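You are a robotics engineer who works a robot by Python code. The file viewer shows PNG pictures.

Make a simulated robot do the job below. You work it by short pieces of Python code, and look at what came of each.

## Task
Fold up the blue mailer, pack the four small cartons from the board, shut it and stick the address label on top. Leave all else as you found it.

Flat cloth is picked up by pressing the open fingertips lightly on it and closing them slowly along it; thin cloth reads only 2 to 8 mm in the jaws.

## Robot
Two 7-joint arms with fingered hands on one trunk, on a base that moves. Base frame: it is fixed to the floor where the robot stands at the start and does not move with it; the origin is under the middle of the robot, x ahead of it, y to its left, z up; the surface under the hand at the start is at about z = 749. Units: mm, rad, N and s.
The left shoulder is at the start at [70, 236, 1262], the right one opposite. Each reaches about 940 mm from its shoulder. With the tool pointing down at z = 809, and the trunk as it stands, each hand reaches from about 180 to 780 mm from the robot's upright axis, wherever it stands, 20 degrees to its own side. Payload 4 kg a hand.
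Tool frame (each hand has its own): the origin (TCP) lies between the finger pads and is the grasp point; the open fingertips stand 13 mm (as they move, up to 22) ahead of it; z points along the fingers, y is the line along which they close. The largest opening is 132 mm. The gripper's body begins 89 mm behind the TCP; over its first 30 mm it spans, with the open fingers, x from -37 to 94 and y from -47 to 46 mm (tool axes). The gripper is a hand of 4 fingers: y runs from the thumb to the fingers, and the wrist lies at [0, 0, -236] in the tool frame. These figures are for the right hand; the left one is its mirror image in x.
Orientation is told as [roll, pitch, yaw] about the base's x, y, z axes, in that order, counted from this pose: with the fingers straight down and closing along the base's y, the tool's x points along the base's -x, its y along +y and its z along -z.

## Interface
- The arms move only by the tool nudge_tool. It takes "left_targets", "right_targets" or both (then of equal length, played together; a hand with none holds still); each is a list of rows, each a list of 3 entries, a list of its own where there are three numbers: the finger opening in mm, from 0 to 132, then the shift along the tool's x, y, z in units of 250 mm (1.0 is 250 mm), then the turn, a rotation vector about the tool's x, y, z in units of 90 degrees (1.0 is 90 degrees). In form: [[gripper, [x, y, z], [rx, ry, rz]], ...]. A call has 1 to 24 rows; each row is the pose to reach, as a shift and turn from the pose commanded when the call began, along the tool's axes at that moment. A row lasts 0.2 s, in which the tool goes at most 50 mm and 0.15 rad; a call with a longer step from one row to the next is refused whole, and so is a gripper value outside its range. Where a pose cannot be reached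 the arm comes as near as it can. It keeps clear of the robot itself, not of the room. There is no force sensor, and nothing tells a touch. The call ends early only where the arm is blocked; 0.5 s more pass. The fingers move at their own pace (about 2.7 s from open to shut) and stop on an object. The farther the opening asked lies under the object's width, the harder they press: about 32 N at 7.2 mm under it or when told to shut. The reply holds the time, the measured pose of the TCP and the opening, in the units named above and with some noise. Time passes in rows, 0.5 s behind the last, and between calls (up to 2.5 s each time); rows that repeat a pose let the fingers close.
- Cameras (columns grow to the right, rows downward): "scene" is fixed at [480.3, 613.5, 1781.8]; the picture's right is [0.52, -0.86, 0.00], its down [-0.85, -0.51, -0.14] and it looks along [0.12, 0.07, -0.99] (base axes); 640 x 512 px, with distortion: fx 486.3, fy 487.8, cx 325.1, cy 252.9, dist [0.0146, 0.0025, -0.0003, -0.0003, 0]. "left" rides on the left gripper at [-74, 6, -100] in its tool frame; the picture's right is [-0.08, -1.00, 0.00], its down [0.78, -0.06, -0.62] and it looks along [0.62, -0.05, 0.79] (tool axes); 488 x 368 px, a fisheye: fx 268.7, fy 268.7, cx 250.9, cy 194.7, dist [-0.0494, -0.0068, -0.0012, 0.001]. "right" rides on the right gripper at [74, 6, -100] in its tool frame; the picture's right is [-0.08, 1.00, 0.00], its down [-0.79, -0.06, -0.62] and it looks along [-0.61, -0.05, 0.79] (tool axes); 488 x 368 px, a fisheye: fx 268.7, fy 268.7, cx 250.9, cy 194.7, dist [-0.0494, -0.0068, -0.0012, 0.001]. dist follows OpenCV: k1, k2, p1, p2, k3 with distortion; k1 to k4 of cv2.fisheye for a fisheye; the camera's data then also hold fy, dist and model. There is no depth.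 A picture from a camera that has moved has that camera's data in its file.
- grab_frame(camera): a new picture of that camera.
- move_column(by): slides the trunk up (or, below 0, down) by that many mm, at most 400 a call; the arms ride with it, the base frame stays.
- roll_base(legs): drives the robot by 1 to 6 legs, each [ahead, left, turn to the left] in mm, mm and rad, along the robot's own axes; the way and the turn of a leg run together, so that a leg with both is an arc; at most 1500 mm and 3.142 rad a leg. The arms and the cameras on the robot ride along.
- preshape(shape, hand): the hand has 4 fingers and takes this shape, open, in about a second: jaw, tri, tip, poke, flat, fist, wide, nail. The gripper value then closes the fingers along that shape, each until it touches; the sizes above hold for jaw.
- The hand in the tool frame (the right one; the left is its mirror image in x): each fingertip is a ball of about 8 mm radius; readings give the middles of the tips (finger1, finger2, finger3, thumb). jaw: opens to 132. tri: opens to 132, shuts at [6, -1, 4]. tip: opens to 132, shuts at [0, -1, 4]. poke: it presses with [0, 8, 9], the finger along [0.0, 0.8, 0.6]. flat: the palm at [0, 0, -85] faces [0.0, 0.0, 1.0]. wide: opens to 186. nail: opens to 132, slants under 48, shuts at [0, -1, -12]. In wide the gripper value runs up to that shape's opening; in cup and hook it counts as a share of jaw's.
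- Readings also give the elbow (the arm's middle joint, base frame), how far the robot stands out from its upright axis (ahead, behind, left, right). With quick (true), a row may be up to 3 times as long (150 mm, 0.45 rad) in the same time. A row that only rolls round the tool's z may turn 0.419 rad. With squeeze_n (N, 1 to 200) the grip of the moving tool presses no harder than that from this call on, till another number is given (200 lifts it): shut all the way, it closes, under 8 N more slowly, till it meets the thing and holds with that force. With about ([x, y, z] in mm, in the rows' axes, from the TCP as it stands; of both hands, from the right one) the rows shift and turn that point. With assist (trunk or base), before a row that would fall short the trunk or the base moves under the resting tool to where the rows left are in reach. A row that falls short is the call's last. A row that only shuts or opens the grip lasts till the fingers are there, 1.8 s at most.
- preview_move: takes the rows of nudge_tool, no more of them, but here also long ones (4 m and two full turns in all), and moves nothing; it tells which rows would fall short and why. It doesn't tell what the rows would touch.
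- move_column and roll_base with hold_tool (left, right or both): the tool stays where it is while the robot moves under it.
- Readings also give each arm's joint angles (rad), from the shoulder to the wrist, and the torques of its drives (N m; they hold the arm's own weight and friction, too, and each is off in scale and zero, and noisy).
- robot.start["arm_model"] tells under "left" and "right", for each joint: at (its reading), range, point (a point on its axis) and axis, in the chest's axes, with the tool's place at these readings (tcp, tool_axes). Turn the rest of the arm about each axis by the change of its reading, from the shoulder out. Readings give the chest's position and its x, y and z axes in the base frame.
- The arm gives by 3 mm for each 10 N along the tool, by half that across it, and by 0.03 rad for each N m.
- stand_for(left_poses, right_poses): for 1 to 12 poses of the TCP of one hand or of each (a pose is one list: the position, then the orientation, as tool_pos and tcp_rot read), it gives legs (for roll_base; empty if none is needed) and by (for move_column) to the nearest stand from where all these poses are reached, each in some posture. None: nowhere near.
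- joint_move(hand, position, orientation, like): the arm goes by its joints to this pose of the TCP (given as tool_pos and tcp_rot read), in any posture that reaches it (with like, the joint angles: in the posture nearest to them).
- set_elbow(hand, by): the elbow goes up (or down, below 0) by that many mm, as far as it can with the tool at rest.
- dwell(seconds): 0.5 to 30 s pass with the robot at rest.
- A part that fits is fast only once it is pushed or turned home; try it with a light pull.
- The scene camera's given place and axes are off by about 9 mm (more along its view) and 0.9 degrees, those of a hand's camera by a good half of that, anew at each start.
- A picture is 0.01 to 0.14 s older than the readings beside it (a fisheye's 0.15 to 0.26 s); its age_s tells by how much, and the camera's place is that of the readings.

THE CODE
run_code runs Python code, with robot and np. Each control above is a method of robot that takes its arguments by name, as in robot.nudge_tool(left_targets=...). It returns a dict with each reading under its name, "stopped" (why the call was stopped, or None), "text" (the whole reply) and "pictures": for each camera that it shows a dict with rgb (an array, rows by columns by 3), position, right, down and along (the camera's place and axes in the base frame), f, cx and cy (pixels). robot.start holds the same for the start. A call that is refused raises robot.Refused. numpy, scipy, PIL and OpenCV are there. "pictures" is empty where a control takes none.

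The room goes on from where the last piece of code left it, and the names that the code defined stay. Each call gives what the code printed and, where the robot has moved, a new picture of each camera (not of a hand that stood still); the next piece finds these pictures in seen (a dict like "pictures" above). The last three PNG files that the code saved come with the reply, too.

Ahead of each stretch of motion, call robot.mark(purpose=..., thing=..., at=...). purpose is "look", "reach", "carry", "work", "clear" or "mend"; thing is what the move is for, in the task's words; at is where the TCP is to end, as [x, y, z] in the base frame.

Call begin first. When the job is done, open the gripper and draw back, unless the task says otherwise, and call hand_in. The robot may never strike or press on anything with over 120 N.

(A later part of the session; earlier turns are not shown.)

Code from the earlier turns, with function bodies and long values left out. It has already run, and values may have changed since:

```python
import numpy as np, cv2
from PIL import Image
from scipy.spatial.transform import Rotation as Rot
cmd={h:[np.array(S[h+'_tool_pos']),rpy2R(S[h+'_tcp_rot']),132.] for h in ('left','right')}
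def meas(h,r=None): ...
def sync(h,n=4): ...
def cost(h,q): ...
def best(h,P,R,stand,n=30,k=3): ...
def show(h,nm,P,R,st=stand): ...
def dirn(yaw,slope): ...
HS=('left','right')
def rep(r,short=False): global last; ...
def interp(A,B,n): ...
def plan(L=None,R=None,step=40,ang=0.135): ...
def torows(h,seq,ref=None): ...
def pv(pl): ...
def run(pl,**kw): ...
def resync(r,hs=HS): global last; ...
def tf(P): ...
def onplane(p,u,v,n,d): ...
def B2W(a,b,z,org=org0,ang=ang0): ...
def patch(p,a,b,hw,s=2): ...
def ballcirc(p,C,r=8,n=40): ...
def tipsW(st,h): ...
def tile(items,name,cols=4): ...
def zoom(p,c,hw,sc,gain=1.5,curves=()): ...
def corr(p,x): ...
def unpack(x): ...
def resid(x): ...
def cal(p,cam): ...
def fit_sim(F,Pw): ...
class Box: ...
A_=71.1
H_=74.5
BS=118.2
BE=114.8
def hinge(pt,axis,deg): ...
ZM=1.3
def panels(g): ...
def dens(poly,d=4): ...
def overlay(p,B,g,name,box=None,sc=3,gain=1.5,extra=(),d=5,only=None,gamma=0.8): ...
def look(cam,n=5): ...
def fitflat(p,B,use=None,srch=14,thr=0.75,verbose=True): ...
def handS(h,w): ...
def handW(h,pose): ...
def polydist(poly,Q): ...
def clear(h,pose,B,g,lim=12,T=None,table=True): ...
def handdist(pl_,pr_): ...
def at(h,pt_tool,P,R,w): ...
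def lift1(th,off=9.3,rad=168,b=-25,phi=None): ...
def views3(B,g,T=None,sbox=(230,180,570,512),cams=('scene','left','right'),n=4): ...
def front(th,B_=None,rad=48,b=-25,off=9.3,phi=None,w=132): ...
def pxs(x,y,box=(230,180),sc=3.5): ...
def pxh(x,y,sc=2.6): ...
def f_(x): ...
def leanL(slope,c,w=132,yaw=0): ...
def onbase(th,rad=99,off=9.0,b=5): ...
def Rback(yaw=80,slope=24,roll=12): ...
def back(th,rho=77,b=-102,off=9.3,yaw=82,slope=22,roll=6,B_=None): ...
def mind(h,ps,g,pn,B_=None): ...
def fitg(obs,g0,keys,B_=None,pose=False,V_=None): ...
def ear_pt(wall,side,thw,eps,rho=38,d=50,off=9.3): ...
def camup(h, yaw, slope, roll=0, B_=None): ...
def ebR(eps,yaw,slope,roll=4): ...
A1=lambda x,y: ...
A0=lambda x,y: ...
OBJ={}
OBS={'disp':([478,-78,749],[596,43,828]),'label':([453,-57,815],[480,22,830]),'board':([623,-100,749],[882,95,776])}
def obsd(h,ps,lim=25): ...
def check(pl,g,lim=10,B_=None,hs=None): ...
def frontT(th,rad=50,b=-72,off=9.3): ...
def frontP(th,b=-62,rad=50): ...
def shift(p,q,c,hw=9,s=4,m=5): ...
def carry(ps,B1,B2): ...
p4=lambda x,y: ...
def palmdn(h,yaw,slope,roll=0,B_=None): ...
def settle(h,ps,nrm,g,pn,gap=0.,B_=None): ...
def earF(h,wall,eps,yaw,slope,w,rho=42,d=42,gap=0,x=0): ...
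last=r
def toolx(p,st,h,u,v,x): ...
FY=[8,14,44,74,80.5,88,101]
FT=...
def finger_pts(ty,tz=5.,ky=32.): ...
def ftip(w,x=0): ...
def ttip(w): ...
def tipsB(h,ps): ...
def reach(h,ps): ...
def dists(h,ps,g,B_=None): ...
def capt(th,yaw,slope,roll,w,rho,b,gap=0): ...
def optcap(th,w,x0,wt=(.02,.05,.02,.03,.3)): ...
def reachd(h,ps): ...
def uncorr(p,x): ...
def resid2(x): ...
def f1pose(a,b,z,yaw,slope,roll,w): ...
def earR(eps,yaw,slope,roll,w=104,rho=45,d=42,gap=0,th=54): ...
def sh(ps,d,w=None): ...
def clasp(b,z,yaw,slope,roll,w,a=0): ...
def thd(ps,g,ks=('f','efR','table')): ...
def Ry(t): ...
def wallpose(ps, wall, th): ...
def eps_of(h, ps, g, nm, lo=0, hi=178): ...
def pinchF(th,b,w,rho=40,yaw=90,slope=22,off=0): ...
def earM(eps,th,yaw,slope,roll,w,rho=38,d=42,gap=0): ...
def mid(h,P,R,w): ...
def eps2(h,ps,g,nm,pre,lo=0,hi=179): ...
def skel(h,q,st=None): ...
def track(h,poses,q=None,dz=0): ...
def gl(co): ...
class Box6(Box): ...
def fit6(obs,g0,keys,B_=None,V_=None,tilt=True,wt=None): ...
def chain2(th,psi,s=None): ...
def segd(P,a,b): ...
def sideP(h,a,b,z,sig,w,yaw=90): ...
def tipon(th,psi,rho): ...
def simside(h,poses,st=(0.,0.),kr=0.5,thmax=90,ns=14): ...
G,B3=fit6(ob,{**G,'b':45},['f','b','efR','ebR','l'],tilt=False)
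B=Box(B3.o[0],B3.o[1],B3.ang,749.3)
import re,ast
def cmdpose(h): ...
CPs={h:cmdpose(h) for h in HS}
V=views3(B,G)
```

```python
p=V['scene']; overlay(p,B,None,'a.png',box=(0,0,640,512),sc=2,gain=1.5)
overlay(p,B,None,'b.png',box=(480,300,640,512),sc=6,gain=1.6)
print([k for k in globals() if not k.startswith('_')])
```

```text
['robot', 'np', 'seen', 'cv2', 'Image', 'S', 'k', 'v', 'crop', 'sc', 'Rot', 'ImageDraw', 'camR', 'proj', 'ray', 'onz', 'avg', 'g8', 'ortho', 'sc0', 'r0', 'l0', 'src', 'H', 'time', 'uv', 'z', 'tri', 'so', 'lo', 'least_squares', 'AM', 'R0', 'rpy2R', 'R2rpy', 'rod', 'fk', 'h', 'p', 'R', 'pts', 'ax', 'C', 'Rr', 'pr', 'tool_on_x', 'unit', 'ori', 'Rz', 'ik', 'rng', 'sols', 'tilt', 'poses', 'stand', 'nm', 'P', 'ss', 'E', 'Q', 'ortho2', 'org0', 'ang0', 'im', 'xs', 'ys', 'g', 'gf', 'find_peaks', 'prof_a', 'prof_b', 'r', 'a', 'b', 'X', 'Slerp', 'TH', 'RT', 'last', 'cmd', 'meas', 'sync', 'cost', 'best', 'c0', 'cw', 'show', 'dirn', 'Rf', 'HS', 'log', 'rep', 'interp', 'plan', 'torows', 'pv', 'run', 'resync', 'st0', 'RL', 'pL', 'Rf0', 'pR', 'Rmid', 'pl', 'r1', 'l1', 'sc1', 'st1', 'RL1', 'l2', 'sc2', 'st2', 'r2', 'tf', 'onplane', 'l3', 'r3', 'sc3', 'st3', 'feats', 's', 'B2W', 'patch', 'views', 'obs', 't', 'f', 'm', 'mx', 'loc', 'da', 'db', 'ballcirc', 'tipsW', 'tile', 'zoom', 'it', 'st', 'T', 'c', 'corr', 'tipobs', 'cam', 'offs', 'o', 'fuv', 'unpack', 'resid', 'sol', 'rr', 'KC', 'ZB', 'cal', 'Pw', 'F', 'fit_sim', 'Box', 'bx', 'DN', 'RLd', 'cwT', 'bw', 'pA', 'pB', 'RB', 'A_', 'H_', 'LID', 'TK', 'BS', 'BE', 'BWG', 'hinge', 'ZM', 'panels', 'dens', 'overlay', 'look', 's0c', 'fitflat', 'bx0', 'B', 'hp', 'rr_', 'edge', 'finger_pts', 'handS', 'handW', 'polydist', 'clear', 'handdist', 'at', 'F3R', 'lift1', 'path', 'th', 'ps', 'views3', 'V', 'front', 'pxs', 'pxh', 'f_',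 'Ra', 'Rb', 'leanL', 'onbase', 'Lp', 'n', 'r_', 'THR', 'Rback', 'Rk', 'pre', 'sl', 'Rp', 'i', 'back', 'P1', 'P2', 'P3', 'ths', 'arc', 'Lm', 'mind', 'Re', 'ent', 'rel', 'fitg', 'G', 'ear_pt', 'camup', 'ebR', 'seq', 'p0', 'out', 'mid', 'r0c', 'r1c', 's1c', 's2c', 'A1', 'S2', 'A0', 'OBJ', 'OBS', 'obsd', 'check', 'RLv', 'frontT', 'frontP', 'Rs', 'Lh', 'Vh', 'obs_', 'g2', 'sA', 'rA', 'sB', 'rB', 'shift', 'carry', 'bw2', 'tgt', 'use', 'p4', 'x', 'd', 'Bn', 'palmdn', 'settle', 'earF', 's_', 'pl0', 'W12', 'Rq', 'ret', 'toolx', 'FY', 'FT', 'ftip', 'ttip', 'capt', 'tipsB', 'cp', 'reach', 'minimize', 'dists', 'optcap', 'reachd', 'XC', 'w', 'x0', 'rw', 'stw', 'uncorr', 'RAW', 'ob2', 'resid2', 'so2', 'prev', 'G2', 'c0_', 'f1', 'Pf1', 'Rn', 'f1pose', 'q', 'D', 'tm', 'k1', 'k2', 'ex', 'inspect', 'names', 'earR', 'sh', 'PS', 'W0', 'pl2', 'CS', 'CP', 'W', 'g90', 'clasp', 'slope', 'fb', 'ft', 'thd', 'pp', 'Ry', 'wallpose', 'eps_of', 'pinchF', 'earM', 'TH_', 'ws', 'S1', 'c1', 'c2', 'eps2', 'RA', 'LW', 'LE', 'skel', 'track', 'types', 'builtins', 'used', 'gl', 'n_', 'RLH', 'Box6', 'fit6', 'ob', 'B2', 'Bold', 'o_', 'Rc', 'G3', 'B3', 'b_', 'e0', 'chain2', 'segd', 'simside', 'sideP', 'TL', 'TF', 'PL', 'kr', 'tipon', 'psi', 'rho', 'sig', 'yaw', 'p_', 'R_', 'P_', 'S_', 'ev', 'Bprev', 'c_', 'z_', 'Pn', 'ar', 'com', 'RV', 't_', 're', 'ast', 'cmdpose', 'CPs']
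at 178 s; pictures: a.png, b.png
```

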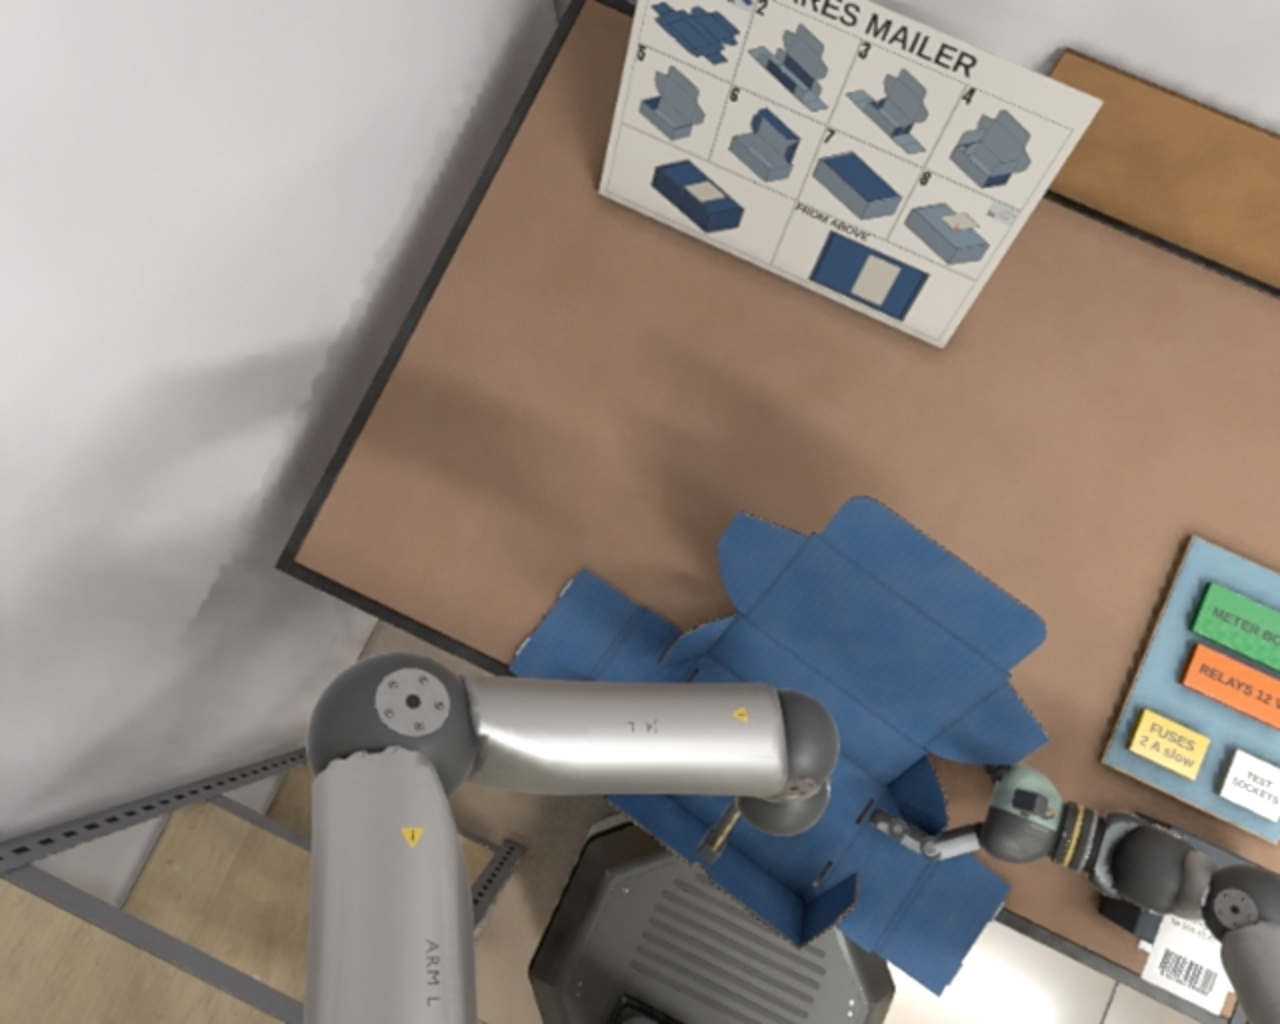

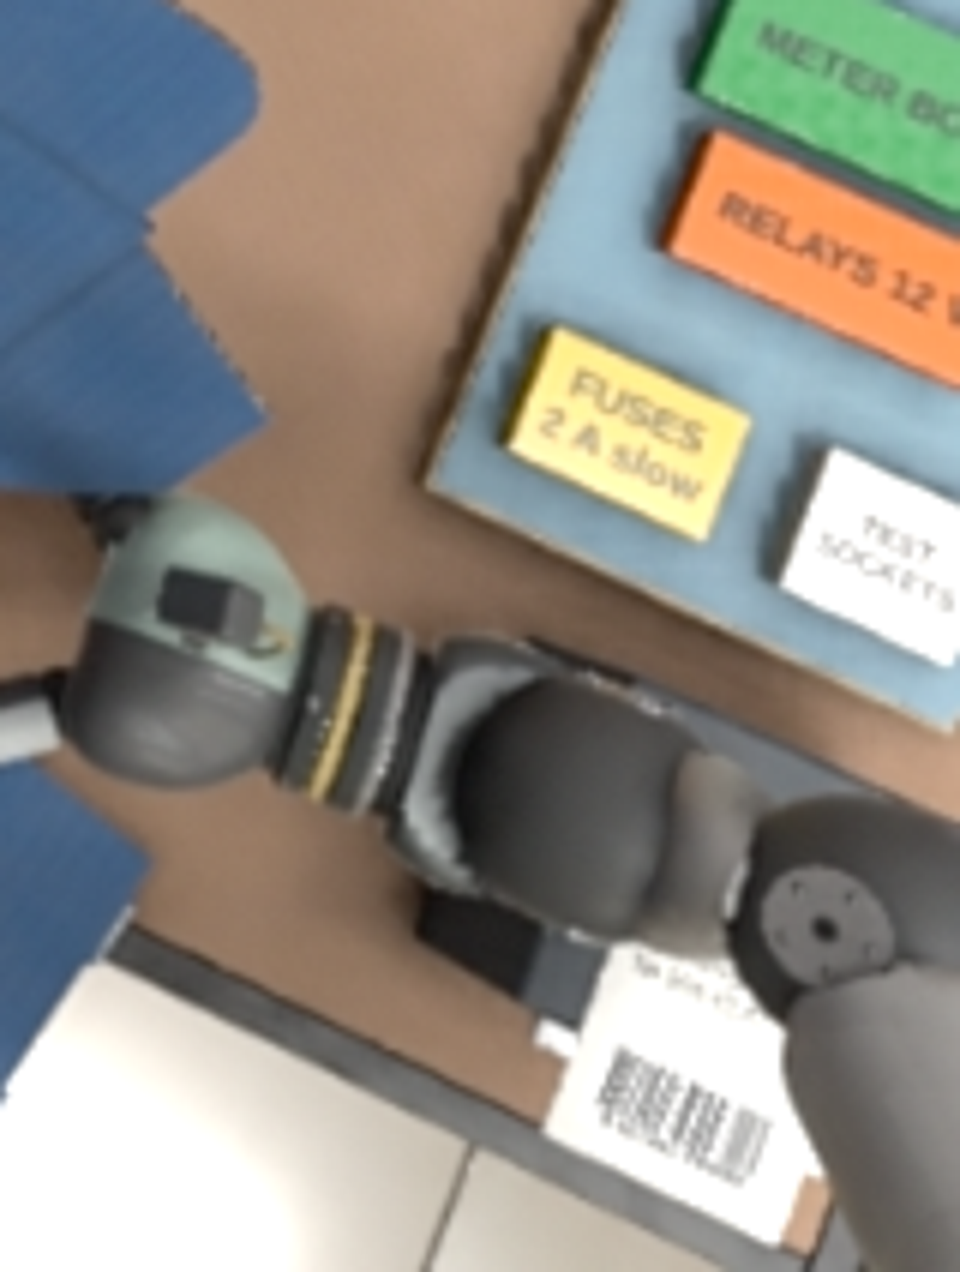

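```python
cmd['left'][0],cmd['left'][1]=CPs['left']; cmd['right'][0],cmd['right'][1]=CPs['right']
cmd['left'][2]=114.; cmd['right'][2]=100.
def rpt(h,ps,g,B_=None,lim=14):
    n,D=dists(h,ps,g,B_); out=[]
    for k,d in D.items():
        if d.min()<lim: out.append((round(float(d.min()),1),k,str(n[d.argmin()])))
    return ' '.join('%s/%s:%.0f'%(c,b,a) for a,b,c in sorted(out))
print('now',rpt('right',tuple(cmd['right']),G),tipsB('right',tuple(cmd['right'])))
Gr={**G,'ebR':57}
CS_=[(46,98,21,-45,130,69.5,-102),(56,103,22,-39,146,63.5,-101),(66,107,23.5,-32,164,60,-100),(76,110,25,-24,180,58,-99),(85,110,26.5,-13,186,56,-99),(90,106,28,-3,186,55,-100),(92,99,28.5,2,186,54,-101),(92,94,28.5,3,186,54,-101)]
Gs=G; G=Gr
CP_=[capt(*c) for c in CS_]; G=Gs
for c,ps in zip(CS_,CP_): print(c,B.inv(ps[0]).round(),rpt('right',ps,{**Gr,'b':c[0]},lim=25),tipsB('right',ps))
```

```text
now f3tip/table:-5 wrist/obs:-5 th/ebR:-3 f1/wR:-2 {'f1tip': [149.0, -81.0, 45.0], 'f2tip': [148.0, -90.0, 24.0], 'f3tip': [147.0, -99.0, 3.0], 'thtip': [35.0, -119.0, 40.0]}
(46, 98, 21, -45, 130, 69.5, -102) [  62. -104.   75.] f1/wR:-3 f1/b:0 f1/ebR:0 f3tip/table:2 f1/l:3 f3tip/oR:20 f3tip/base:21 {'f1tip': [131.0, -102.0, 40.0], 'f2tip': [115.0, -110.0, 25.0], 'f3tip': [100.0, -118.0, 10.0], 'thtip': [7.0, -89.0, 123.0]}
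(56, 103, 22, -39, 146, 63.5, -101) [  42. -107.   76.] f1/wR:-2 f1/b:0 f1/ebR:0 f3tip/table:4 f1/l:4 f3tip/oR:16 f3tip/base:17 {'f1tip': [120.0, -101.0, 45.0], 'f2tip': [108.0, -111.0, 28.0], 'f3tip': [95.0, -121.0, 12.0], 'thtip': [-25.0, -104.0, 125.0]}
(66, 107, 23.5, -32, 164, 60, -100) [  23. -111.   72.] f1/wR:-2 f1/b:0 f1/ebR:0 f3tip/table:5 f1/l:5 f3tip/oR:15 f3tip/base:16 {'f1tip': [112.0, -100.0, 49.0], 'f2tip': [103.0, -111.0, 31.0], 'f3tip': [94.0, -122.0, 13.0], 'thtip': [-55.0, -122.0, 120.0]}
(76, 110, 25, -24, 180, 58, -99) [   6. -116.   65.] f1/wR:-2 f1/b:0 f1/ebR:0 f1/l:5 f3tip/table:6 f3tip/oR:16 f3tip/base:17 th/efR:25 {'f1tip': [105.0, -99.0, 53.0], 'f2tip': [99.0, -111.0, 34.0], 'f3tip': [94.0, -122.0, 15.0], 'thtip': [-82.0, -143.0, 108.0]}
(85, 110, 26.5, -13, 186, 56, -99) [  -5. -123.   50.] f1/b:0 f1/ebR:0 f1/wR:1 f1/l:6 f3tip/table:7 f3/oR:15 f3tip/base:17 {'f1tip': [96.0, -99.0, 55.0], 'f2tip': [95.0, -110.0, 35.0], 'f3tip': [93.0, -121.0, 15.0], 'thtip': [-99.0, -160.0, 77.0]}
(90, 106, 28, -3, 186, 55, -100) [  -8. -125.   35.] f1/b:0 f1/ebR:0 f1/wR:4 f3tip/table:8 f1/l:8 f3/oR:16 f3/base:18 {'f1tip': [91.0, -100.0, 56.0], 'f2tip': [93.0, -111.0, 36.0], 'f3tip': [95.0, -121.0, 16.0], 'thtip': [-104.0, -163.0, 46.0]}
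(92, 99, 28.5, 2, 186, 54, -101) [  -8. -118.   27.] f1/b:0 f1/ebR:0 f1/wR:6 f3tip/table:8 f1/l:9 f3/oR:14 f3/base:19 {'f1tip': [91.0, -101.0, 56.0], 'f2tip': [94.0, -112.0, 36.0], 'f3tip': [96.0, -122.0, 16.0], 'thtip': [-107.0, -148.0, 30.0]}
(92, 94, 28.5, 3, 186, 54, -101) [  -6. -110.   25.] f1/b:0 f1/ebR:0 f1/wR:5 f3tip/table:8 f1/l:9 f3/oR:14 th/efR:16 th/f:16 f3/base:20 {'f1tip': [94.0, -101.0, 56.0], 'f2tip': [96.0, -112.0, 36.0], 'f3tip': [98.0, -123.0, 16.0], 'thtip': [-107.0, -132.0, 27.0]}
at 178 s; pictures: none, as the robot has not moved
```

```python
print(cmd['left'][0].round(1),B.inv(cmd['left'][0]).round(1),tipsB('left',tuple(cmd['left'])))
W1=at('right',ftip(110,0),B.p(144,-93,31),camup('right',103,25,-12),110)
W2=at('right',ftip(124,0),B.p(132,-101,29),camup('right',99,24,-30),124)
Lh=(np.r_[cmd['left'][0][:2],756.5],cmd['left'][1],114)
pl=plan(L=[Lh,None,None],R=[W1,W2,CP_[0]],step=[8,20,25])
for i,ps in enumerate(pl['right']): print(i,round(ps[2]),rpt('right',ps,Gr,lim=22),handdist(pl['left'][i],ps))
pv(pl)
print([(q.round(2),round(e,4)) for q,e,s in track('right',pl['right'])][-1])
```

```text
[435.2 465.8 763.3] [13.8 20.5 14. ] {'f1tip': [-13.0, -43.0, 9.0], 'f2tip': [10.0, -44.0, 9.0], 'f3tip': [33.0, -46.0, 9.0], 'thtip': [17.0, 87.0, 10.0]}
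0 105 f1/wR:-8 th/ebR:-2 f3tip/table:-1 wrist/obs:8 f1/l:11 f1tip/b:17 ('f3', 'thtip', 55)
1 110 f1/wR:-9 f3tip/table:3 f1/l:6 th/ebR:8 f1tip/b:15 ('f3', 'thtip', 55)
2 115 f1/wR:-11 f3tip/table:3 f1/l:6 f1tip/b:15 f2/ebR:15 ('f2', 'thtip', 51)
3 119 f1/wR:-9 f3tip/table:3 f1/l:6 f2/b:12 f2/ebR:12 ('f2', 'thtip', 48)
4 124 f1/wR:-12 f3tip/table:3 f1/l:5 f2/b:9 f2/ebR:9 ('f2', 'thtip', 49)
5 126 f1/wR:-10 f3tip/table:2 f1/l:5 f1/b:6 f1/ebR:7 ('f2', 'thtip', 53)
6 128 f1/wR:-7 f3tip/table:2 f1/b:3 f1/ebR:4 f1/l:5 ('palm', 'thtip', 56)
7 130 f1/wR:-3 f1/b:1 f1/ebR:1 f3tip/table:2 f1/l:4 f3tip/oR:20 f3tip/base:21 ('palm', 'thtip', 56)
8 rows; every row is in reach
left fingertips at the last pose, as now bent (base frame): [[402.0, 405.0, 752.0], [425.0, 400.0, 752.0], [448.0, 398.0, 752.0], [446.0, 532.0, 752.0]]
right fingertips at the last pose, as now bent (base frame): [[524.0, 337.0, 803.0], [511.0, 329.0, 785.0], [505.0, 317.0, 762.0], [433.0, 353.0, 857.0]]
(array([ 0.22,  0.53, -0.8 ,  1.49, -0.8 ,  0.21,  2.52]), np.float64(0.0))
at 178 s; pictures: scene
```

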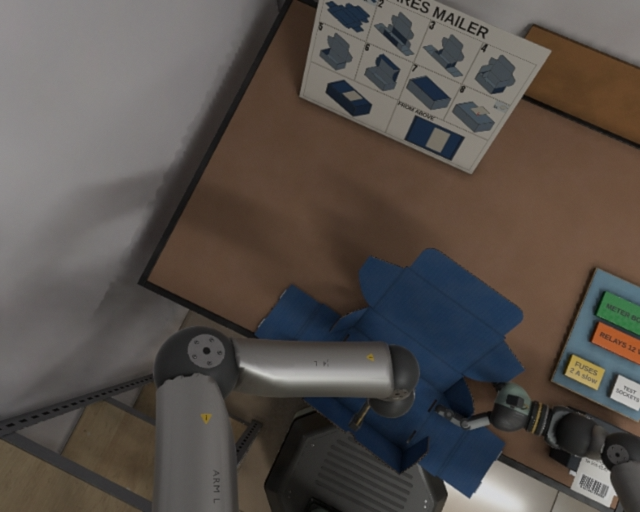

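```python
W1=sh(W1,[0,0,2]); W2=sh(W2,[0,0,2]); W3=sh(CP_[0],[0,0,1.5])
pl=plan(L=[Lh,None,None],R=[W1,W2,W3],step=[8,20,25])
assert len(pl['right'])<=10
robot.mark(purpose='mend',thing='blue mailer',at=W3[0].round().tolist())
r=run(pl)
print(np.round(r['right_fingertips'],1),r['right_joint torques'])
V=views3(B,Gr,sbox=(300,180,640,512))
```

```text
t 180.5 stopped None
  >> left joints allow a turn about the tool's z of: [4.014, -2.443]
  >> right joints allow a turn about the tool's z of: [0.873, -6.283]
  left pos [436.5 463.7 765.1] err [ 1.3 -2.1  8.6] rot err [-0.     0.     0.001] w 114.5 elbow [ 352.  714. 1195.] q [ 1.03  0.65 -1.78  1.78 -1.1  -0.52  0.79]
  right pos [471.2 338.6 825.6] err [ 0.5  1.2 -0.3] rot err [ 0.001 -0.001 -0.002] w 129.8 elbow [ 269. -110. 1055.] q [ 0.21  0.53 -0.78  1.5  -0.81  0.21  2.52]
[[ 23.3  72.6   5.4]
 [ -0.1  73.6   5.1]
 [-23.5  73.8   5. ]
 [ -0.8 -74.8   3. ]] [9.31, 3.62, 3.54, 8.64, 0.34, 0.97, 0.29]
at 181 s; pictures: scene, right, a.png, b.png, c.png
```

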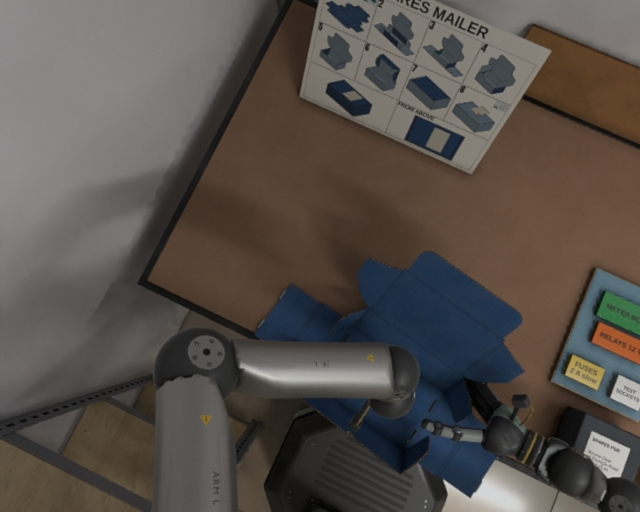

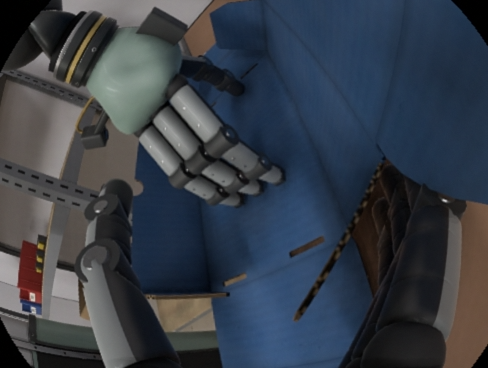

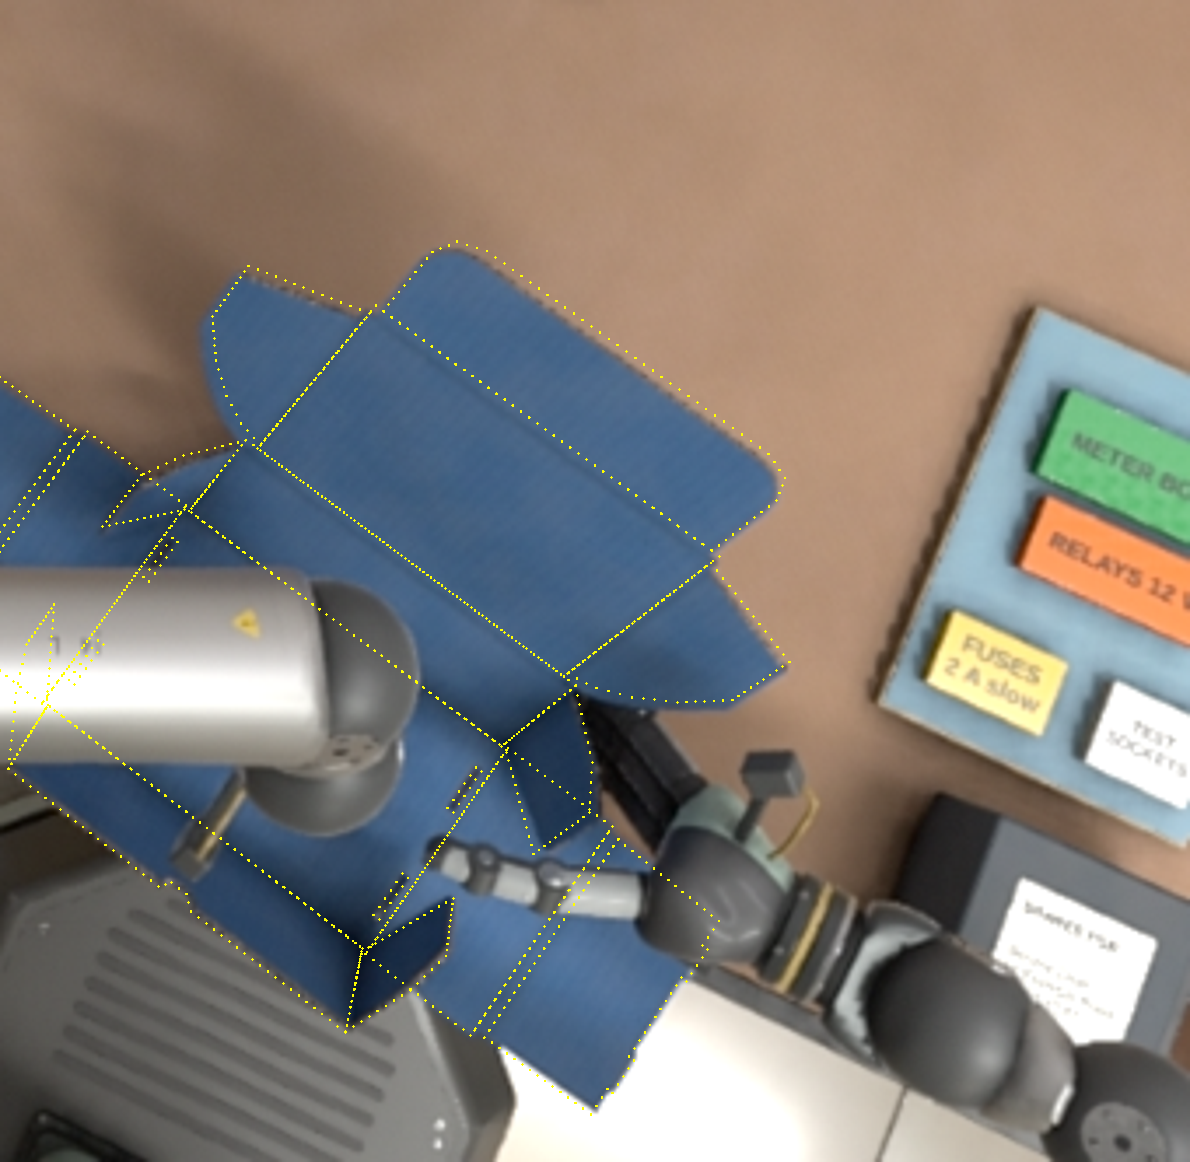

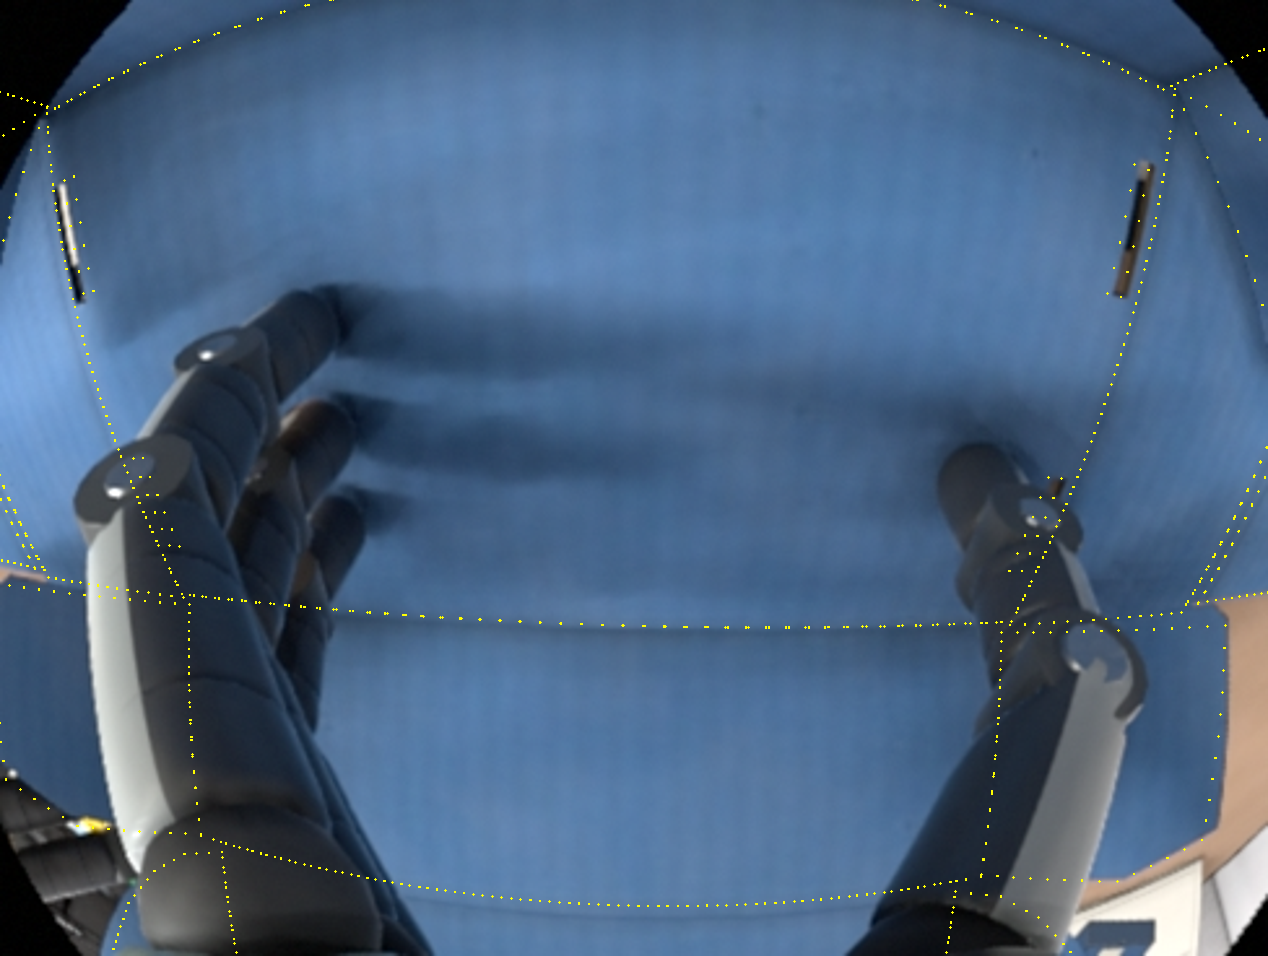

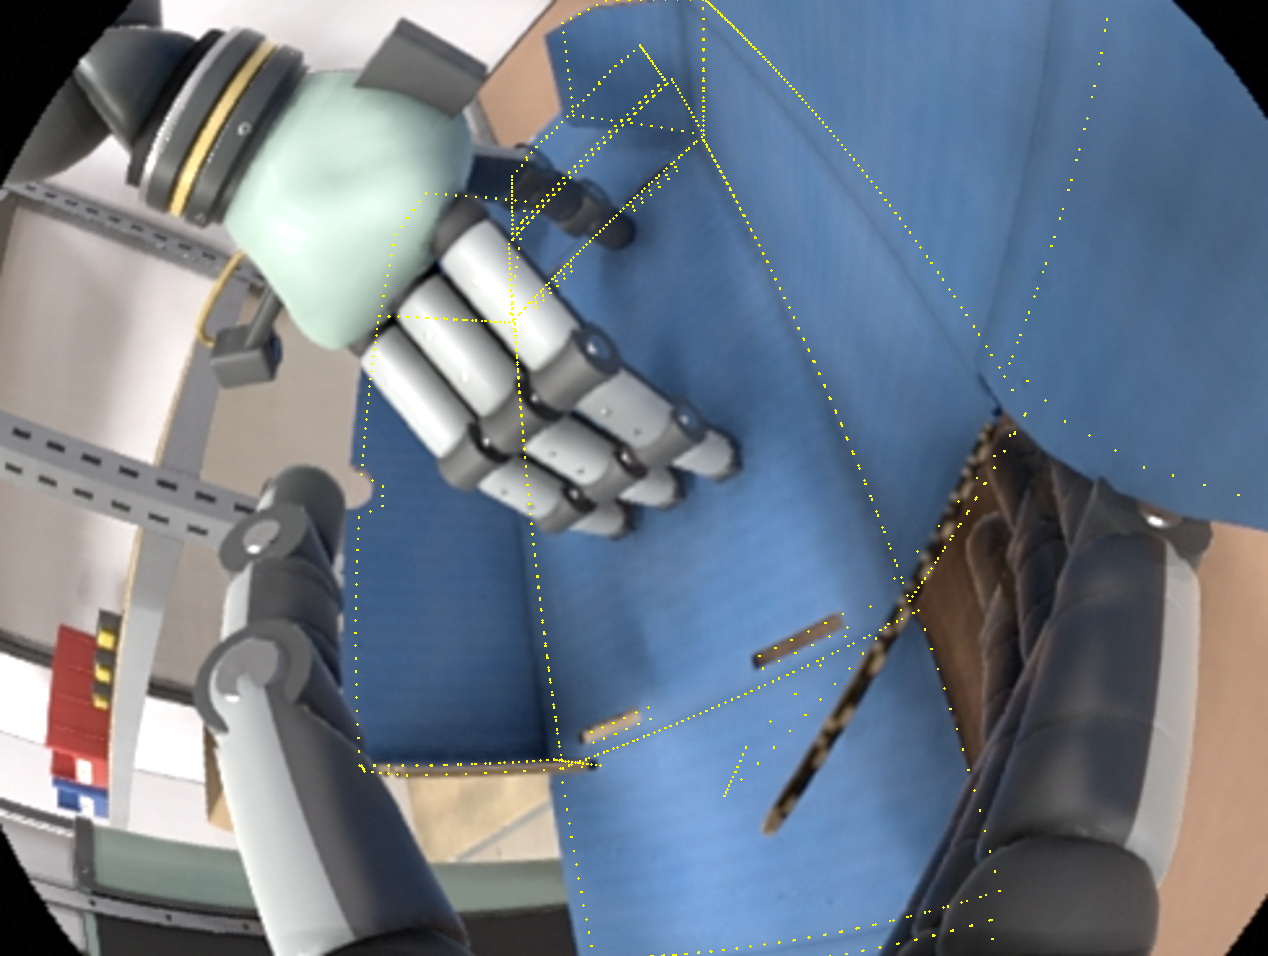

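```python
a0=robot.start['pictures']['scene']['rgb'].astype(float); a1=V['scene']['rgb']
t=np.concatenate([a0[380:480,540:640],a1[380:480,540:640]],1); Image.fromarray(np.clip(t*1.6,0,255).astype(np.uint8)).resize((1200,600),Image.BICUBIC).save('a.png')
def wallang(h,ps,g,wall,B_=None):
    B_=B_ or B; n,C,r_=handW(h,ps); Q=B_.inv(C); m=np.char.startswith(np.array(n),'th' if wall=='f' else 'f')
    for e in np.arange(110,40,-.5):
        d=polydist(panels({**g,wall:e})[wall],Q[m])-r_[m]-1.35
        if d.min()<0: return float(e),str(np.array(n)[m][d.argmin()])
for b_ in (-101,-94,-88):
    for w in (186,170,162,156,152,148,143):
        ps=clasp(b_,35,90,27.5,1,152); ps=(ps[0],ps[1],w)
        print(b_,w,wallang('right',ps,Gr,'f'),wallang('right',ps,Gr,'b'),rpt('right',ps,{**Gr,'f':87,'b':87},lim=10),{k:v for k,v in tipsB('right',ps).items() if k in('f1tip','f3tip','thtip')})
```

```text
-101 186 (74.0, 'th') (89.0, 'f1') f1/b:-2 f1/ebR:-2 f1/wR:-2 f1/l:5 th/efR:6 th/f:6 {'f1tip': [102.0, -99.0, 62.0], 'f3tip': [102.0, -121.0, 21.0], 'thtip': [-102.0, -112.0, 39.0]}
-101 170 (83.0, 'th') (93.5, 'f1') f1/b:-7 f1/ebR:-7 f1/wR:-1 f1/l:1 th/efR:2 th/f:2 {'f1tip': [94.0, -94.0, 59.0], 'f3tip': [94.0, -115.0, 18.0], 'thtip': [-94.0, -109.0, 37.0]}
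-101 162 (88.0, 'th') (96.0, 'f1') f1/ebR:-9 f1/b:-9 th/efR:-1 th/f:-1 f1/wR:-1 f1/l:-1 f3tip/table:9 {'f1tip': [90.0, -92.0, 58.0], 'f3tip': [90.0, -113.0, 17.0], 'thtip': [-90.0, -106.0, 36.0]}
-101 156 (91.5, 'th') (97.5, 'f1') f1/ebR:-10 f1/b:-9 th/efR:-3 th/f:-3 f1/l:-1 f1/wR:0 f3tip/table:8 {'f1tip': [87.0, -90.0, 57.0], 'f3tip': [87.0, -111.0, 16.0], 'thtip': [-87.0, -104.0, 35.0]}
-101 152 (94.5, 'th') (99.0, 'f1') f1/ebR:-10 f1/b:-9 th/efR:-5 th/f:-5 f1/l:-1 f1/wR:1 f3tip/table:7 {'f1tip': [85.0, -89.0, 56.0], 'f3tip': [85.0, -110.0, 15.0], 'thtip': [-85.0, -103.0, 34.0]}
-101 148 (97.0, 'th') (100.0, 'f1') f1/b:-10 f1/ebR:-10 th/efR:-7 th/f:-7 f1/l:-1 f1/wR:1 f3tip/table:7 f3tip/base:9 f3/oR:9 {'f1tip': [83.0, -87.0, 56.0], 'f3tip': [83.0, -109.0, 15.0], 'thtip': [-83.0, -102.0, 34.0]}
-101 143 (100.0, 'th') (101.0, 'f1') f1/ebR:-11 f1/b:-10 th/efR:-9 th/f:-9 f1/l:-1 f1/wR:2 f3tip/table:6 f3tip/base:7 f3/oR:8 {'f1tip': [80.0, -86.0, 55.0], 'f3tip': [81.0, -107.0, 14.0], 'thtip': [-80.0, -100.0, 33.0]}
-94 186 (84.0, 'th') (94.0, 'f1') f1/ebR:-7 f1/b:-6 f1/wR:-4 f1/l:-1 th/efR:2 th/f:2 {'f1tip': [102.0, -92.0, 62.0], 'f3tip': [102.0, -114.0, 21.0], 'thtip': [-102.0, -105.0, 39.0]}
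-94 170 (91.0, 'th') (98.0, 'f1') f1/ebR:-10 f1/b:-9 f1/l:-4 f1/wR:-3 th/efR:-2 th/f:-2 {'f1tip': [94.0, -87.0, 59.0], 'f3tip': [94.0, -108.0, 18.0], 'thtip': [-94.0, -102.0, 37.0]}
-94 162 (95.0, 'th') (100.0, 'f1') f1/b:-11 f1/ebR:-10 f1/l:-5 th/efR:-5 th/f:-5 f1/wR:-2 f3tip/table:9 {'f1tip': [90.0, -85.0, 58.0], 'f3tip': [90.0, -106.0, 17.0], 'thtip': [-90.0, -99.0, 36.0]}
-94 156 (98.0, 'th') (101.0, 'f1') f1/b:-10 f1/ebR:-9 th/efR:-7 th/f:-7 f1/l:-5 f1/wR:-2 f3tip/table:8 {'f1tip': [87.0, -83.0, 57.0], 'f3tip': [87.0, -104.0, 16.0], 'thtip': [-87.0, -97.0, 35.0]}
-94 152 (100.0, 'th') (102.0, 'f1') f1/ebR:-10 f1/b:-9 th/efR:-8 th/f:-8 f1/l:-4 f1/wR:-1 f3tip/table:7 {'f1tip': [85.0, -82.0, 56.0], 'f3tip': [85.0, -103.0, 15.0], 'thtip': [-85.0, -96.0, 34.0]}
-94 148 (102.0, 'th') (102.5, 'f1') f1/b:-10 f1/ebR:-10 th/f:-9 th/efR:-9 f1/l:-4 f1/wR:-1 f3tip/table:7 f3tip/base:9 {'f1tip': [83.0, -80.0, 56.0], 'f3tip': [83.0, -102.0, 15.0], 'thtip': [-83.0, -95.0, 34.0]}
-94 143 (104.5, 'th') (106.0, 'f3') th/f:-11 f2/b:-10 f2/ebR:-10 th/efR:-9 f1/l:-3 f1/wR:0 f3tip/table:6 f3tip/base:7 {'f1tip': [80.0, -79.0, 55.0], 'f3tip': [81.0, -100.0, 14.0], 'thtip': [-80.0, -93.0, 33.0]}
-88 186 (91.5, 'th') (98.5, 'f1') f1/b:-11 f1/ebR:-10 f1/wR:-6 f1/l:-4 th/efR:-3 th/f:-3 {'f1tip': [102.0, -86.0, 62.0], 'f3tip': [102.0, -108.0, 21.0], 'thtip': [-102.0, -99.0, 39.0]}
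-88 170 (97.0, 'th') (101.0, 'f1') f1/b:-9 f1/ebR:-8 th/efR:-7 th/f:-7 f1/l:-6 f1/wR:-5 {'f1tip': [94.0, -81.0, 59.0], 'f3tip': [94.0, -102.0, 18.0], 'thtip': [-94.0, -96.0, 37.0]}
-88 162 (100.5, 'th') (102.0, 'f1') f1/b:-11 f2/ebR:-9 th/efR:-9 th/f:-9 f1/l:-6 f1/wR:-4 f3tip/table:9 {'f1tip': [90.0, -79.0, 58.0], 'f3tip': [90.0, -100.0, 17.0], 'thtip': [-90.0, -93.0, 36.0]}
-88 156 (102.5, 'th') (103.0, 'f1') f2/b:-11 th/efR:-10 th/f:-10 f2/ebR:-10 f1/l:-5 f1/wR:-3 f3tip/table:8 {'f1tip': [87.0, -77.0, 57.0], 'f3tip': [87.0, -98.0, 16.0], 'thtip': [-87.0, -91.0, 35.0]}
-88 152 (104.5, 'th') (103.5, 'f2') th/efR:-11 f2/b:-10 f2/ebR:-10 th/f:-10 f1/l:-5 f1/wR:-2 f3tip/table:7 {'f1tip': [85.0, -76.0, 56.0], 'f3tip': [85.0, -97.0, 15.0], 'thtip': [-85.0, -90.0, 34.0]}
-88 148 (106.0, 'th') (105.0, 'f2') f2/ebR:-11 f1/b:-10 th/efR:-10 th/f:-9 f1/l:-4 f1/wR:-2 f3tip/table:7 f3tip/base:9 {'f1tip': [83.0, -74.0, 56.0], 'f3tip': [83.0, -96.0, 15.0], 'thtip': [-83.0, -89.0, 34.0]}
-88 143 (107.5, 'th') (109.5, 'f3') th/f:-11 f2/ebR:-11 f2/b:-10 th/efR:-9 f1/l:-3 f1/wR:-1 f3tip/table:6 f3tip/base:7 {'f1tip': [80.0, -73.0, 55.0], 'f3tip': [81.0, -94.0, 14.0], 'thtip': [-80.0, -87.0, 33.0]}
at 181 s; pictures: a.png
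```

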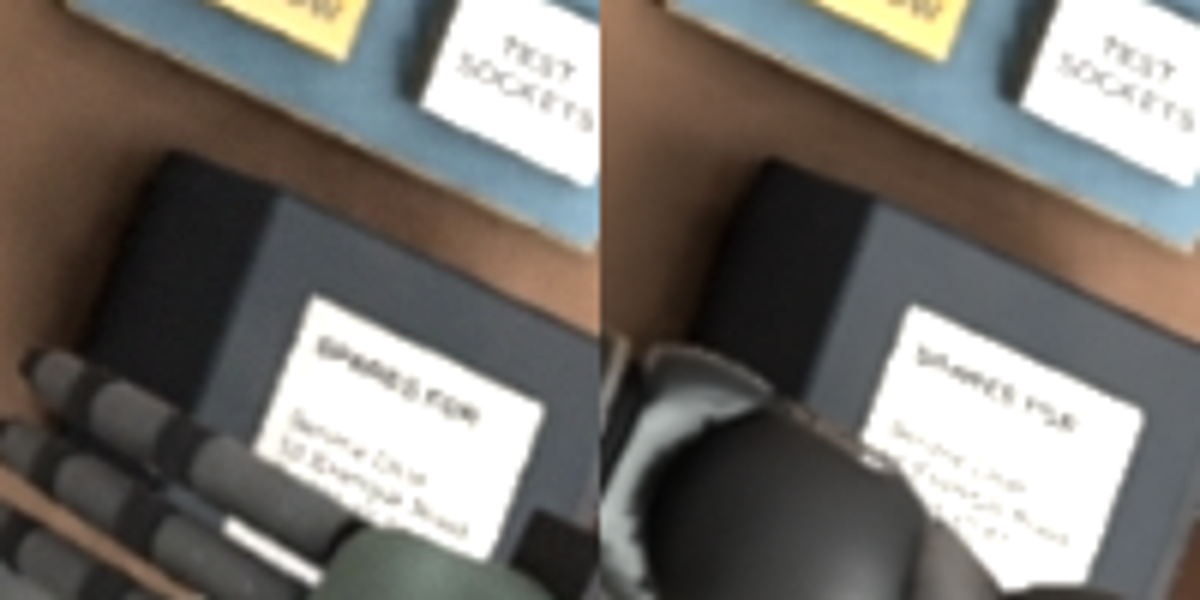

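```python
for k in ('disp','label'): OBS[k]=(list(np.array(OBS[k][0])-[4,2,0]),OBS[k][1])
CF=clasp(-99,35,90,27.5,0,154); CF0=(CF[0],CF[1],186)
C88=sh((CP_[7][0],camup('right',91,28,1),186),[2,4,5])
pl=plan(R=[sh(p,[0,0,1]) for p in CP_[1:]]+[CF0],step=22)
Lnow=(*meas('left'),114)
for i,ps in enumerate(pl['right']):
    tb=wallang('right',ps,Gr,'b'); g_={**Gr,'b':tb[0] if tb else 47}
    print(i,round(ps[2]),tb,rpt('right',ps,g_,lim=20),tipsB('right',ps)['thtip'],handdist(Lnow,ps), clear('left',Lnow,B,g_,lim=8,table=False))
pv(pl)
```

```text
0 138 (51.0, 'f1') f1/wR:-3 f1/b:-0 f1/ebR:-0 f1/l:3 f3tip/table:4 f3tip/oR:18 f3tip/base:19 [-9.0, -96.0, 125.0] ('palm', 'thtip', 62) f3tip/base:1 f2tip/base:1 f1tip/base:1 thtip/base:1 f3/base:6 th/base:6 f2/base:6
1 146 (56.0, 'f1') f1/wR:-3 f1/b:-0 f1/ebR:-0 f1/l:4 f3tip/table:5 f3tip/oR:16 f3tip/base:17 [-25.0, -104.0, 126.0] ('f1', 'thtip', 71) f3tip/base:1 f2tip/base:1 f1tip/base:1 thtip/base:1 f3/base:6 th/base:6 f2/base:6
2 155 (61.0, 'f1') f1/wR:-3 f1/b:0 f1/ebR:0 f1/l:5 f3tip/table:5 f3tip/oR:15 f3tip/base:17 [-40.0, -112.0, 124.0] ('f3', 'f2tip', 78) f3tip/base:1 f2tip/base:1 f1tip/base:1 thtip/base:1 f3/base:6 th/base:6 f2/base:6
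3 164 (66.0, 'f1') f1/wR:-3 f1/b:-0 f1/ebR:-0 f1/l:4 f3tip/table:6 f3tip/oR:15 f3tip/base:17 [-55.0, -122.0, 121.0] ('f3', 'f2tip', 76) f3tip/base:1 f2tip/base:1 f1tip/base:1 thtip/base:1 f3/base:6 th/base:6 f2/base:6
4 172 (70.5, 'f1') f1/wR:-3 f1/b:-0 f1/ebR:-0 f1/l:5 f3tip/table:6 f3tip/oR:16 f3tip/base:17 [-69.0, -132.0, 115.0] ('f3', 'f1tip', 74) f3tip/base:1 f2tip/base:1 f1tip/base:1 thtip/base:1 f3/base:6 th/base:6 f2/base:6
5 180 (76.0, 'f1') f1/wR:-3 f1/b:-0 f1/ebR:-0 f1/l:5 f3tip/table:8 f3tip/oR:16 f3tip/base:18 [-82.0, -143.0, 109.0] ('f3', 'f1tip', 71) f3tip/base:1 f2tip/base:1 f1tip/base:1 thtip/base:1 f3/base:6 th/base:6 f2/base:6
6 183 (80.0, 'f1') f1/wR:-1 f1/b:-0 f1/ebR:-0 f1/l:5 f3tip/table:8 f3/oR:16 f3tip/base:18 [-91.0, -151.0, 94.0] ('f3', 'f1tip', 68) f3tip/base:1 f2tip/base:1 f1tip/base:1 thtip/base:1 f3/base:6 th/base:6 f2/base:6
7 186 (85.0, 'f1') f1/b:-0 f1/ebR:-0 f1/wR:1 f1/l:6 f3tip/table:8 f3/oR:16 f3tip/base:18 [-99.0, -160.0, 78.0] ('f3', 'f1tip', 65) f3tip/base:1 f2tip/base:1 f1tip/base:1 thtip/base:1 f3/base:6 th/base:6 f2/base:6
8 186 (87.0, 'f1') f1/b:-0 f1/ebR:-0 f1/wR:2 f1/l:7 f3tip/table:8 f3/oR:16 f3tip/base:18 [-102.0, -161.0, 62.0] ('f3', 'f1tip', 64) f3tip/base:1 f2tip/base:1 f1tip/base:1 thtip/base:1 wrist/t:3 f3/base:6 th/base:6
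9 186 (90.0, 'f1') f1/b:0 f1/ebR:0 f1/wR:4 f1/l:8 f3tip/table:9 f3/oR:16 f3/base:19 [-104.0, -163.0, 47.0] ('f3', 'f1tip', 62) wrist/t:-11 f3tip/base:1 f2tip/base:1 f1tip/base:1 thtip/base:1 wrist/l:4 f3/base:6
10 186 (91.5, 'f1') f1/b:-0 f1/ebR:-0 f1/wR:5 f1/l:8 f3tip/table:9 f3/oR:15 f3/base:20 [-107.0, -148.0, 31.0] ('f3', 'f1tip', 63) wrist/t:-18 wrist/l:-1 f3tip/base:1 f2tip/base:1 f1tip/base:1 thtip/base:1 f3/base:6
11 186 (91.5, 'f1') f1/b:-0 f1/ebR:-0 f1/wR:4 f1/l:8 f3tip/table:9 f3/oR:15 th/efR:16 th/f:16 [-107.0, -132.0, 28.0] ('f3', 'f1tip', 64) wrist/t:-18 wrist/l:-1 f3tip/base:1 f2tip/base:1 f1tip/base:1 thtip/base:1 f3/base:6
12 186 (90.5, 'f1') th/efR:-8 th/f:-8 f1/wR:-2 f1/ebR:-0 f1/b:-0 f1/l:6 f3tip/table:11 f3/oR:19 [-102.0, -109.0, 40.0] ('f3', 'f1', 68) wrist/t:-14 f3tip/base:1 f2tip/base:1 f1tip/base:1 thtip/base:1 wrist/l:2 f3/base:6
13 rows; every row is in reach
right fingertips at the last pose, as now bent (base frame): [[484.0, 358.0, 801.0], [483.0, 348.0, 781.0], [482.0, 337.0, 760.0], [336.0, 361.0, 781.0]]
at 181 s; pictures: scene
```

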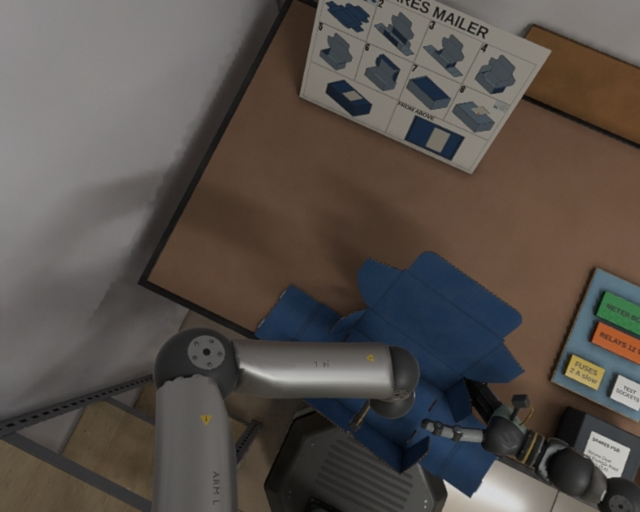

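```python
Gs=G; G=Gr; C88=capt(92,88,28,3.5,186,54,-101); G=Gs
CF=clasp(-99,34,90,27.5,1,154); CF0=(CF[0],CF[1],186)
pl=plan(R=[sh(p,[0,0,1]) for p in CP_[1:]]+[C88,CF0],step=[22]*7+[8,4])
for i,ps in enumerate(pl['right']):
    if i<10: continue
    tb=wallang('right',ps,Gr,'b'); g_={**Gr,'b':tb[0] if tb else 47}
    print(i,round(ps[2]),tb,wallang('right',ps,Gr,'f'),rpt('right',ps,g_,lim=20),tipsB('right',ps))
```

```text
10 186 (91.5, 'f1') None f1/b:-0 f1/ebR:-0 f1/wR:5 f1/l:8 f3tip/table:9 f3/oR:15 f3/base:20 {'f1tip': [91.0, -101.0, 57.0], 'f2tip': [94.0, -112.0, 37.0], 'f3tip': [96.0, -122.0, 17.0], 'thtip': [-107.0, -148.0, 31.0]}
11 186 (91.5, 'f1') None f1/b:-0 f1/ebR:-0 f1/wR:4 f1/l:8 f3tip/table:9 f3/oR:15 th/efR:16 th/f:16 {'f1tip': [94.0, -101.0, 57.0], 'f2tip': [96.0, -112.0, 37.0], 'f3tip': [98.0, -123.0, 17.0], 'thtip': [-107.0, -132.0, 28.0]}
12 186 (91.5, 'f1') (44.5, 'thtip') f1/b:-0 f1/ebR:-0 f1/wR:4 th/efR:7 th/f:7 f3tip/table:8 f1/l:9 f3/oR:15 {'f1tip': [96.0, -101.0, 57.0], 'f2tip': [98.0, -112.0, 36.0], 'f3tip': [99.0, -123.0, 16.0], 'thtip': [-106.0, -122.0, 27.0]}
13 186 (91.5, 'f1') (66.0, 'th') th/efR:-1 th/f:-1 f1/b:-0 f1/ebR:-0 f1/wR:5 f3tip/table:8 f1/l:9 f3/oR:14 {'f1tip': [98.0, -101.0, 56.0], 'f2tip': [99.0, -112.0, 36.0], 'f3tip': [100.0, -123.0, 16.0], 'thtip': [-104.0, -111.0, 25.0]}
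14 186 (91.5, 'f1') (70.5, 'th') th/efR:-3 th/f:-3 f1/b:-0 f1/ebR:-0 f1/wR:2 f1/l:8 f3tip/table:9 f3/oR:16 {'f1tip': [99.0, -100.0, 58.0], 'f2tip': [100.0, -110.0, 37.0], 'f3tip': [101.0, -121.0, 17.0], 'thtip': [-104.0, -111.0, 30.0]}
15 186 (91.0, 'f1') (74.0, 'th') th/efR:-4 th/f:-4 f1/ebR:-0 f1/b:-0 f1/wR:0 f1/l:6 f3tip/table:10 f3/oR:18 {'f1tip': [101.0, -98.0, 59.0], 'f2tip': [101.0, -109.0, 39.0], 'f3tip': [102.0, -120.0, 19.0], 'thtip': [-103.0, -110.0, 34.0]}
16 186 (91.5, 'f1') (77.5, 'th') th/efR:-7 th/f:-7 f1/wR:-2 f1/b:-0 f1/ebR:-0 f1/l:6 f3tip/table:12 f3/oR:20 {'f1tip': [102.0, -97.0, 61.0], 'f2tip': [102.0, -107.0, 40.0], 'f3tip': [102.0, -118.0, 20.0], 'thtip': [-102.0, -110.0, 38.0]}
at 181 s; pictures: none, as the robot has not moved
```

```python
assert len(pl['right'])==17
robot.mark(purpose='work',thing='blue mailer',at=CF0[0].round().tolist())
r=run(pl)
print(np.round(r['right_fingertips'],1),B.inv(tipsW(r,'right')).round(1))
G={**Gr,'b':86,'f':75,'l':-3,'ebR':52}
V=views3(B,G)
```

```text
t 184.4 stopped None
  >> right joints allow a turn about the tool's z of: [1.745, -5.411]
  left pos [436.6 463.7 764.9] err [ 1.4 -2.1  8.4] rot err [0.    0.002 0.001] w 113.5 elbow [ 352.  711. 1195.] q [ 1.03  0.65 -1.78  1.78 -1.1  -0.52  0.79]
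  right pos [410.7 346.9 780.4] err [ 0.4 -3.7 -1.7] rot err [ 0.003  0.001 -0.019] w 185.6 elbow [ 228. -133. 1054.] q [ 0.07  0.59 -0.97  1.65 -0.43  0.02  1.77]
[[  22.8  108.4  -17.7]
 [  -0.4  102.3  -12.7]
 [ -23.1  100.9  -12.5]
 [  -0.2 -101.6  -15.4]] [[ 109.7 -106.8   61. ]
 [ 103.8 -112.9   38. ]
 [ 102.6 -123.2   17.8]
 [-100.1 -112.9   36.6]]
at 184 s; pictures: scene, right, a.png, b.png, c.png
```

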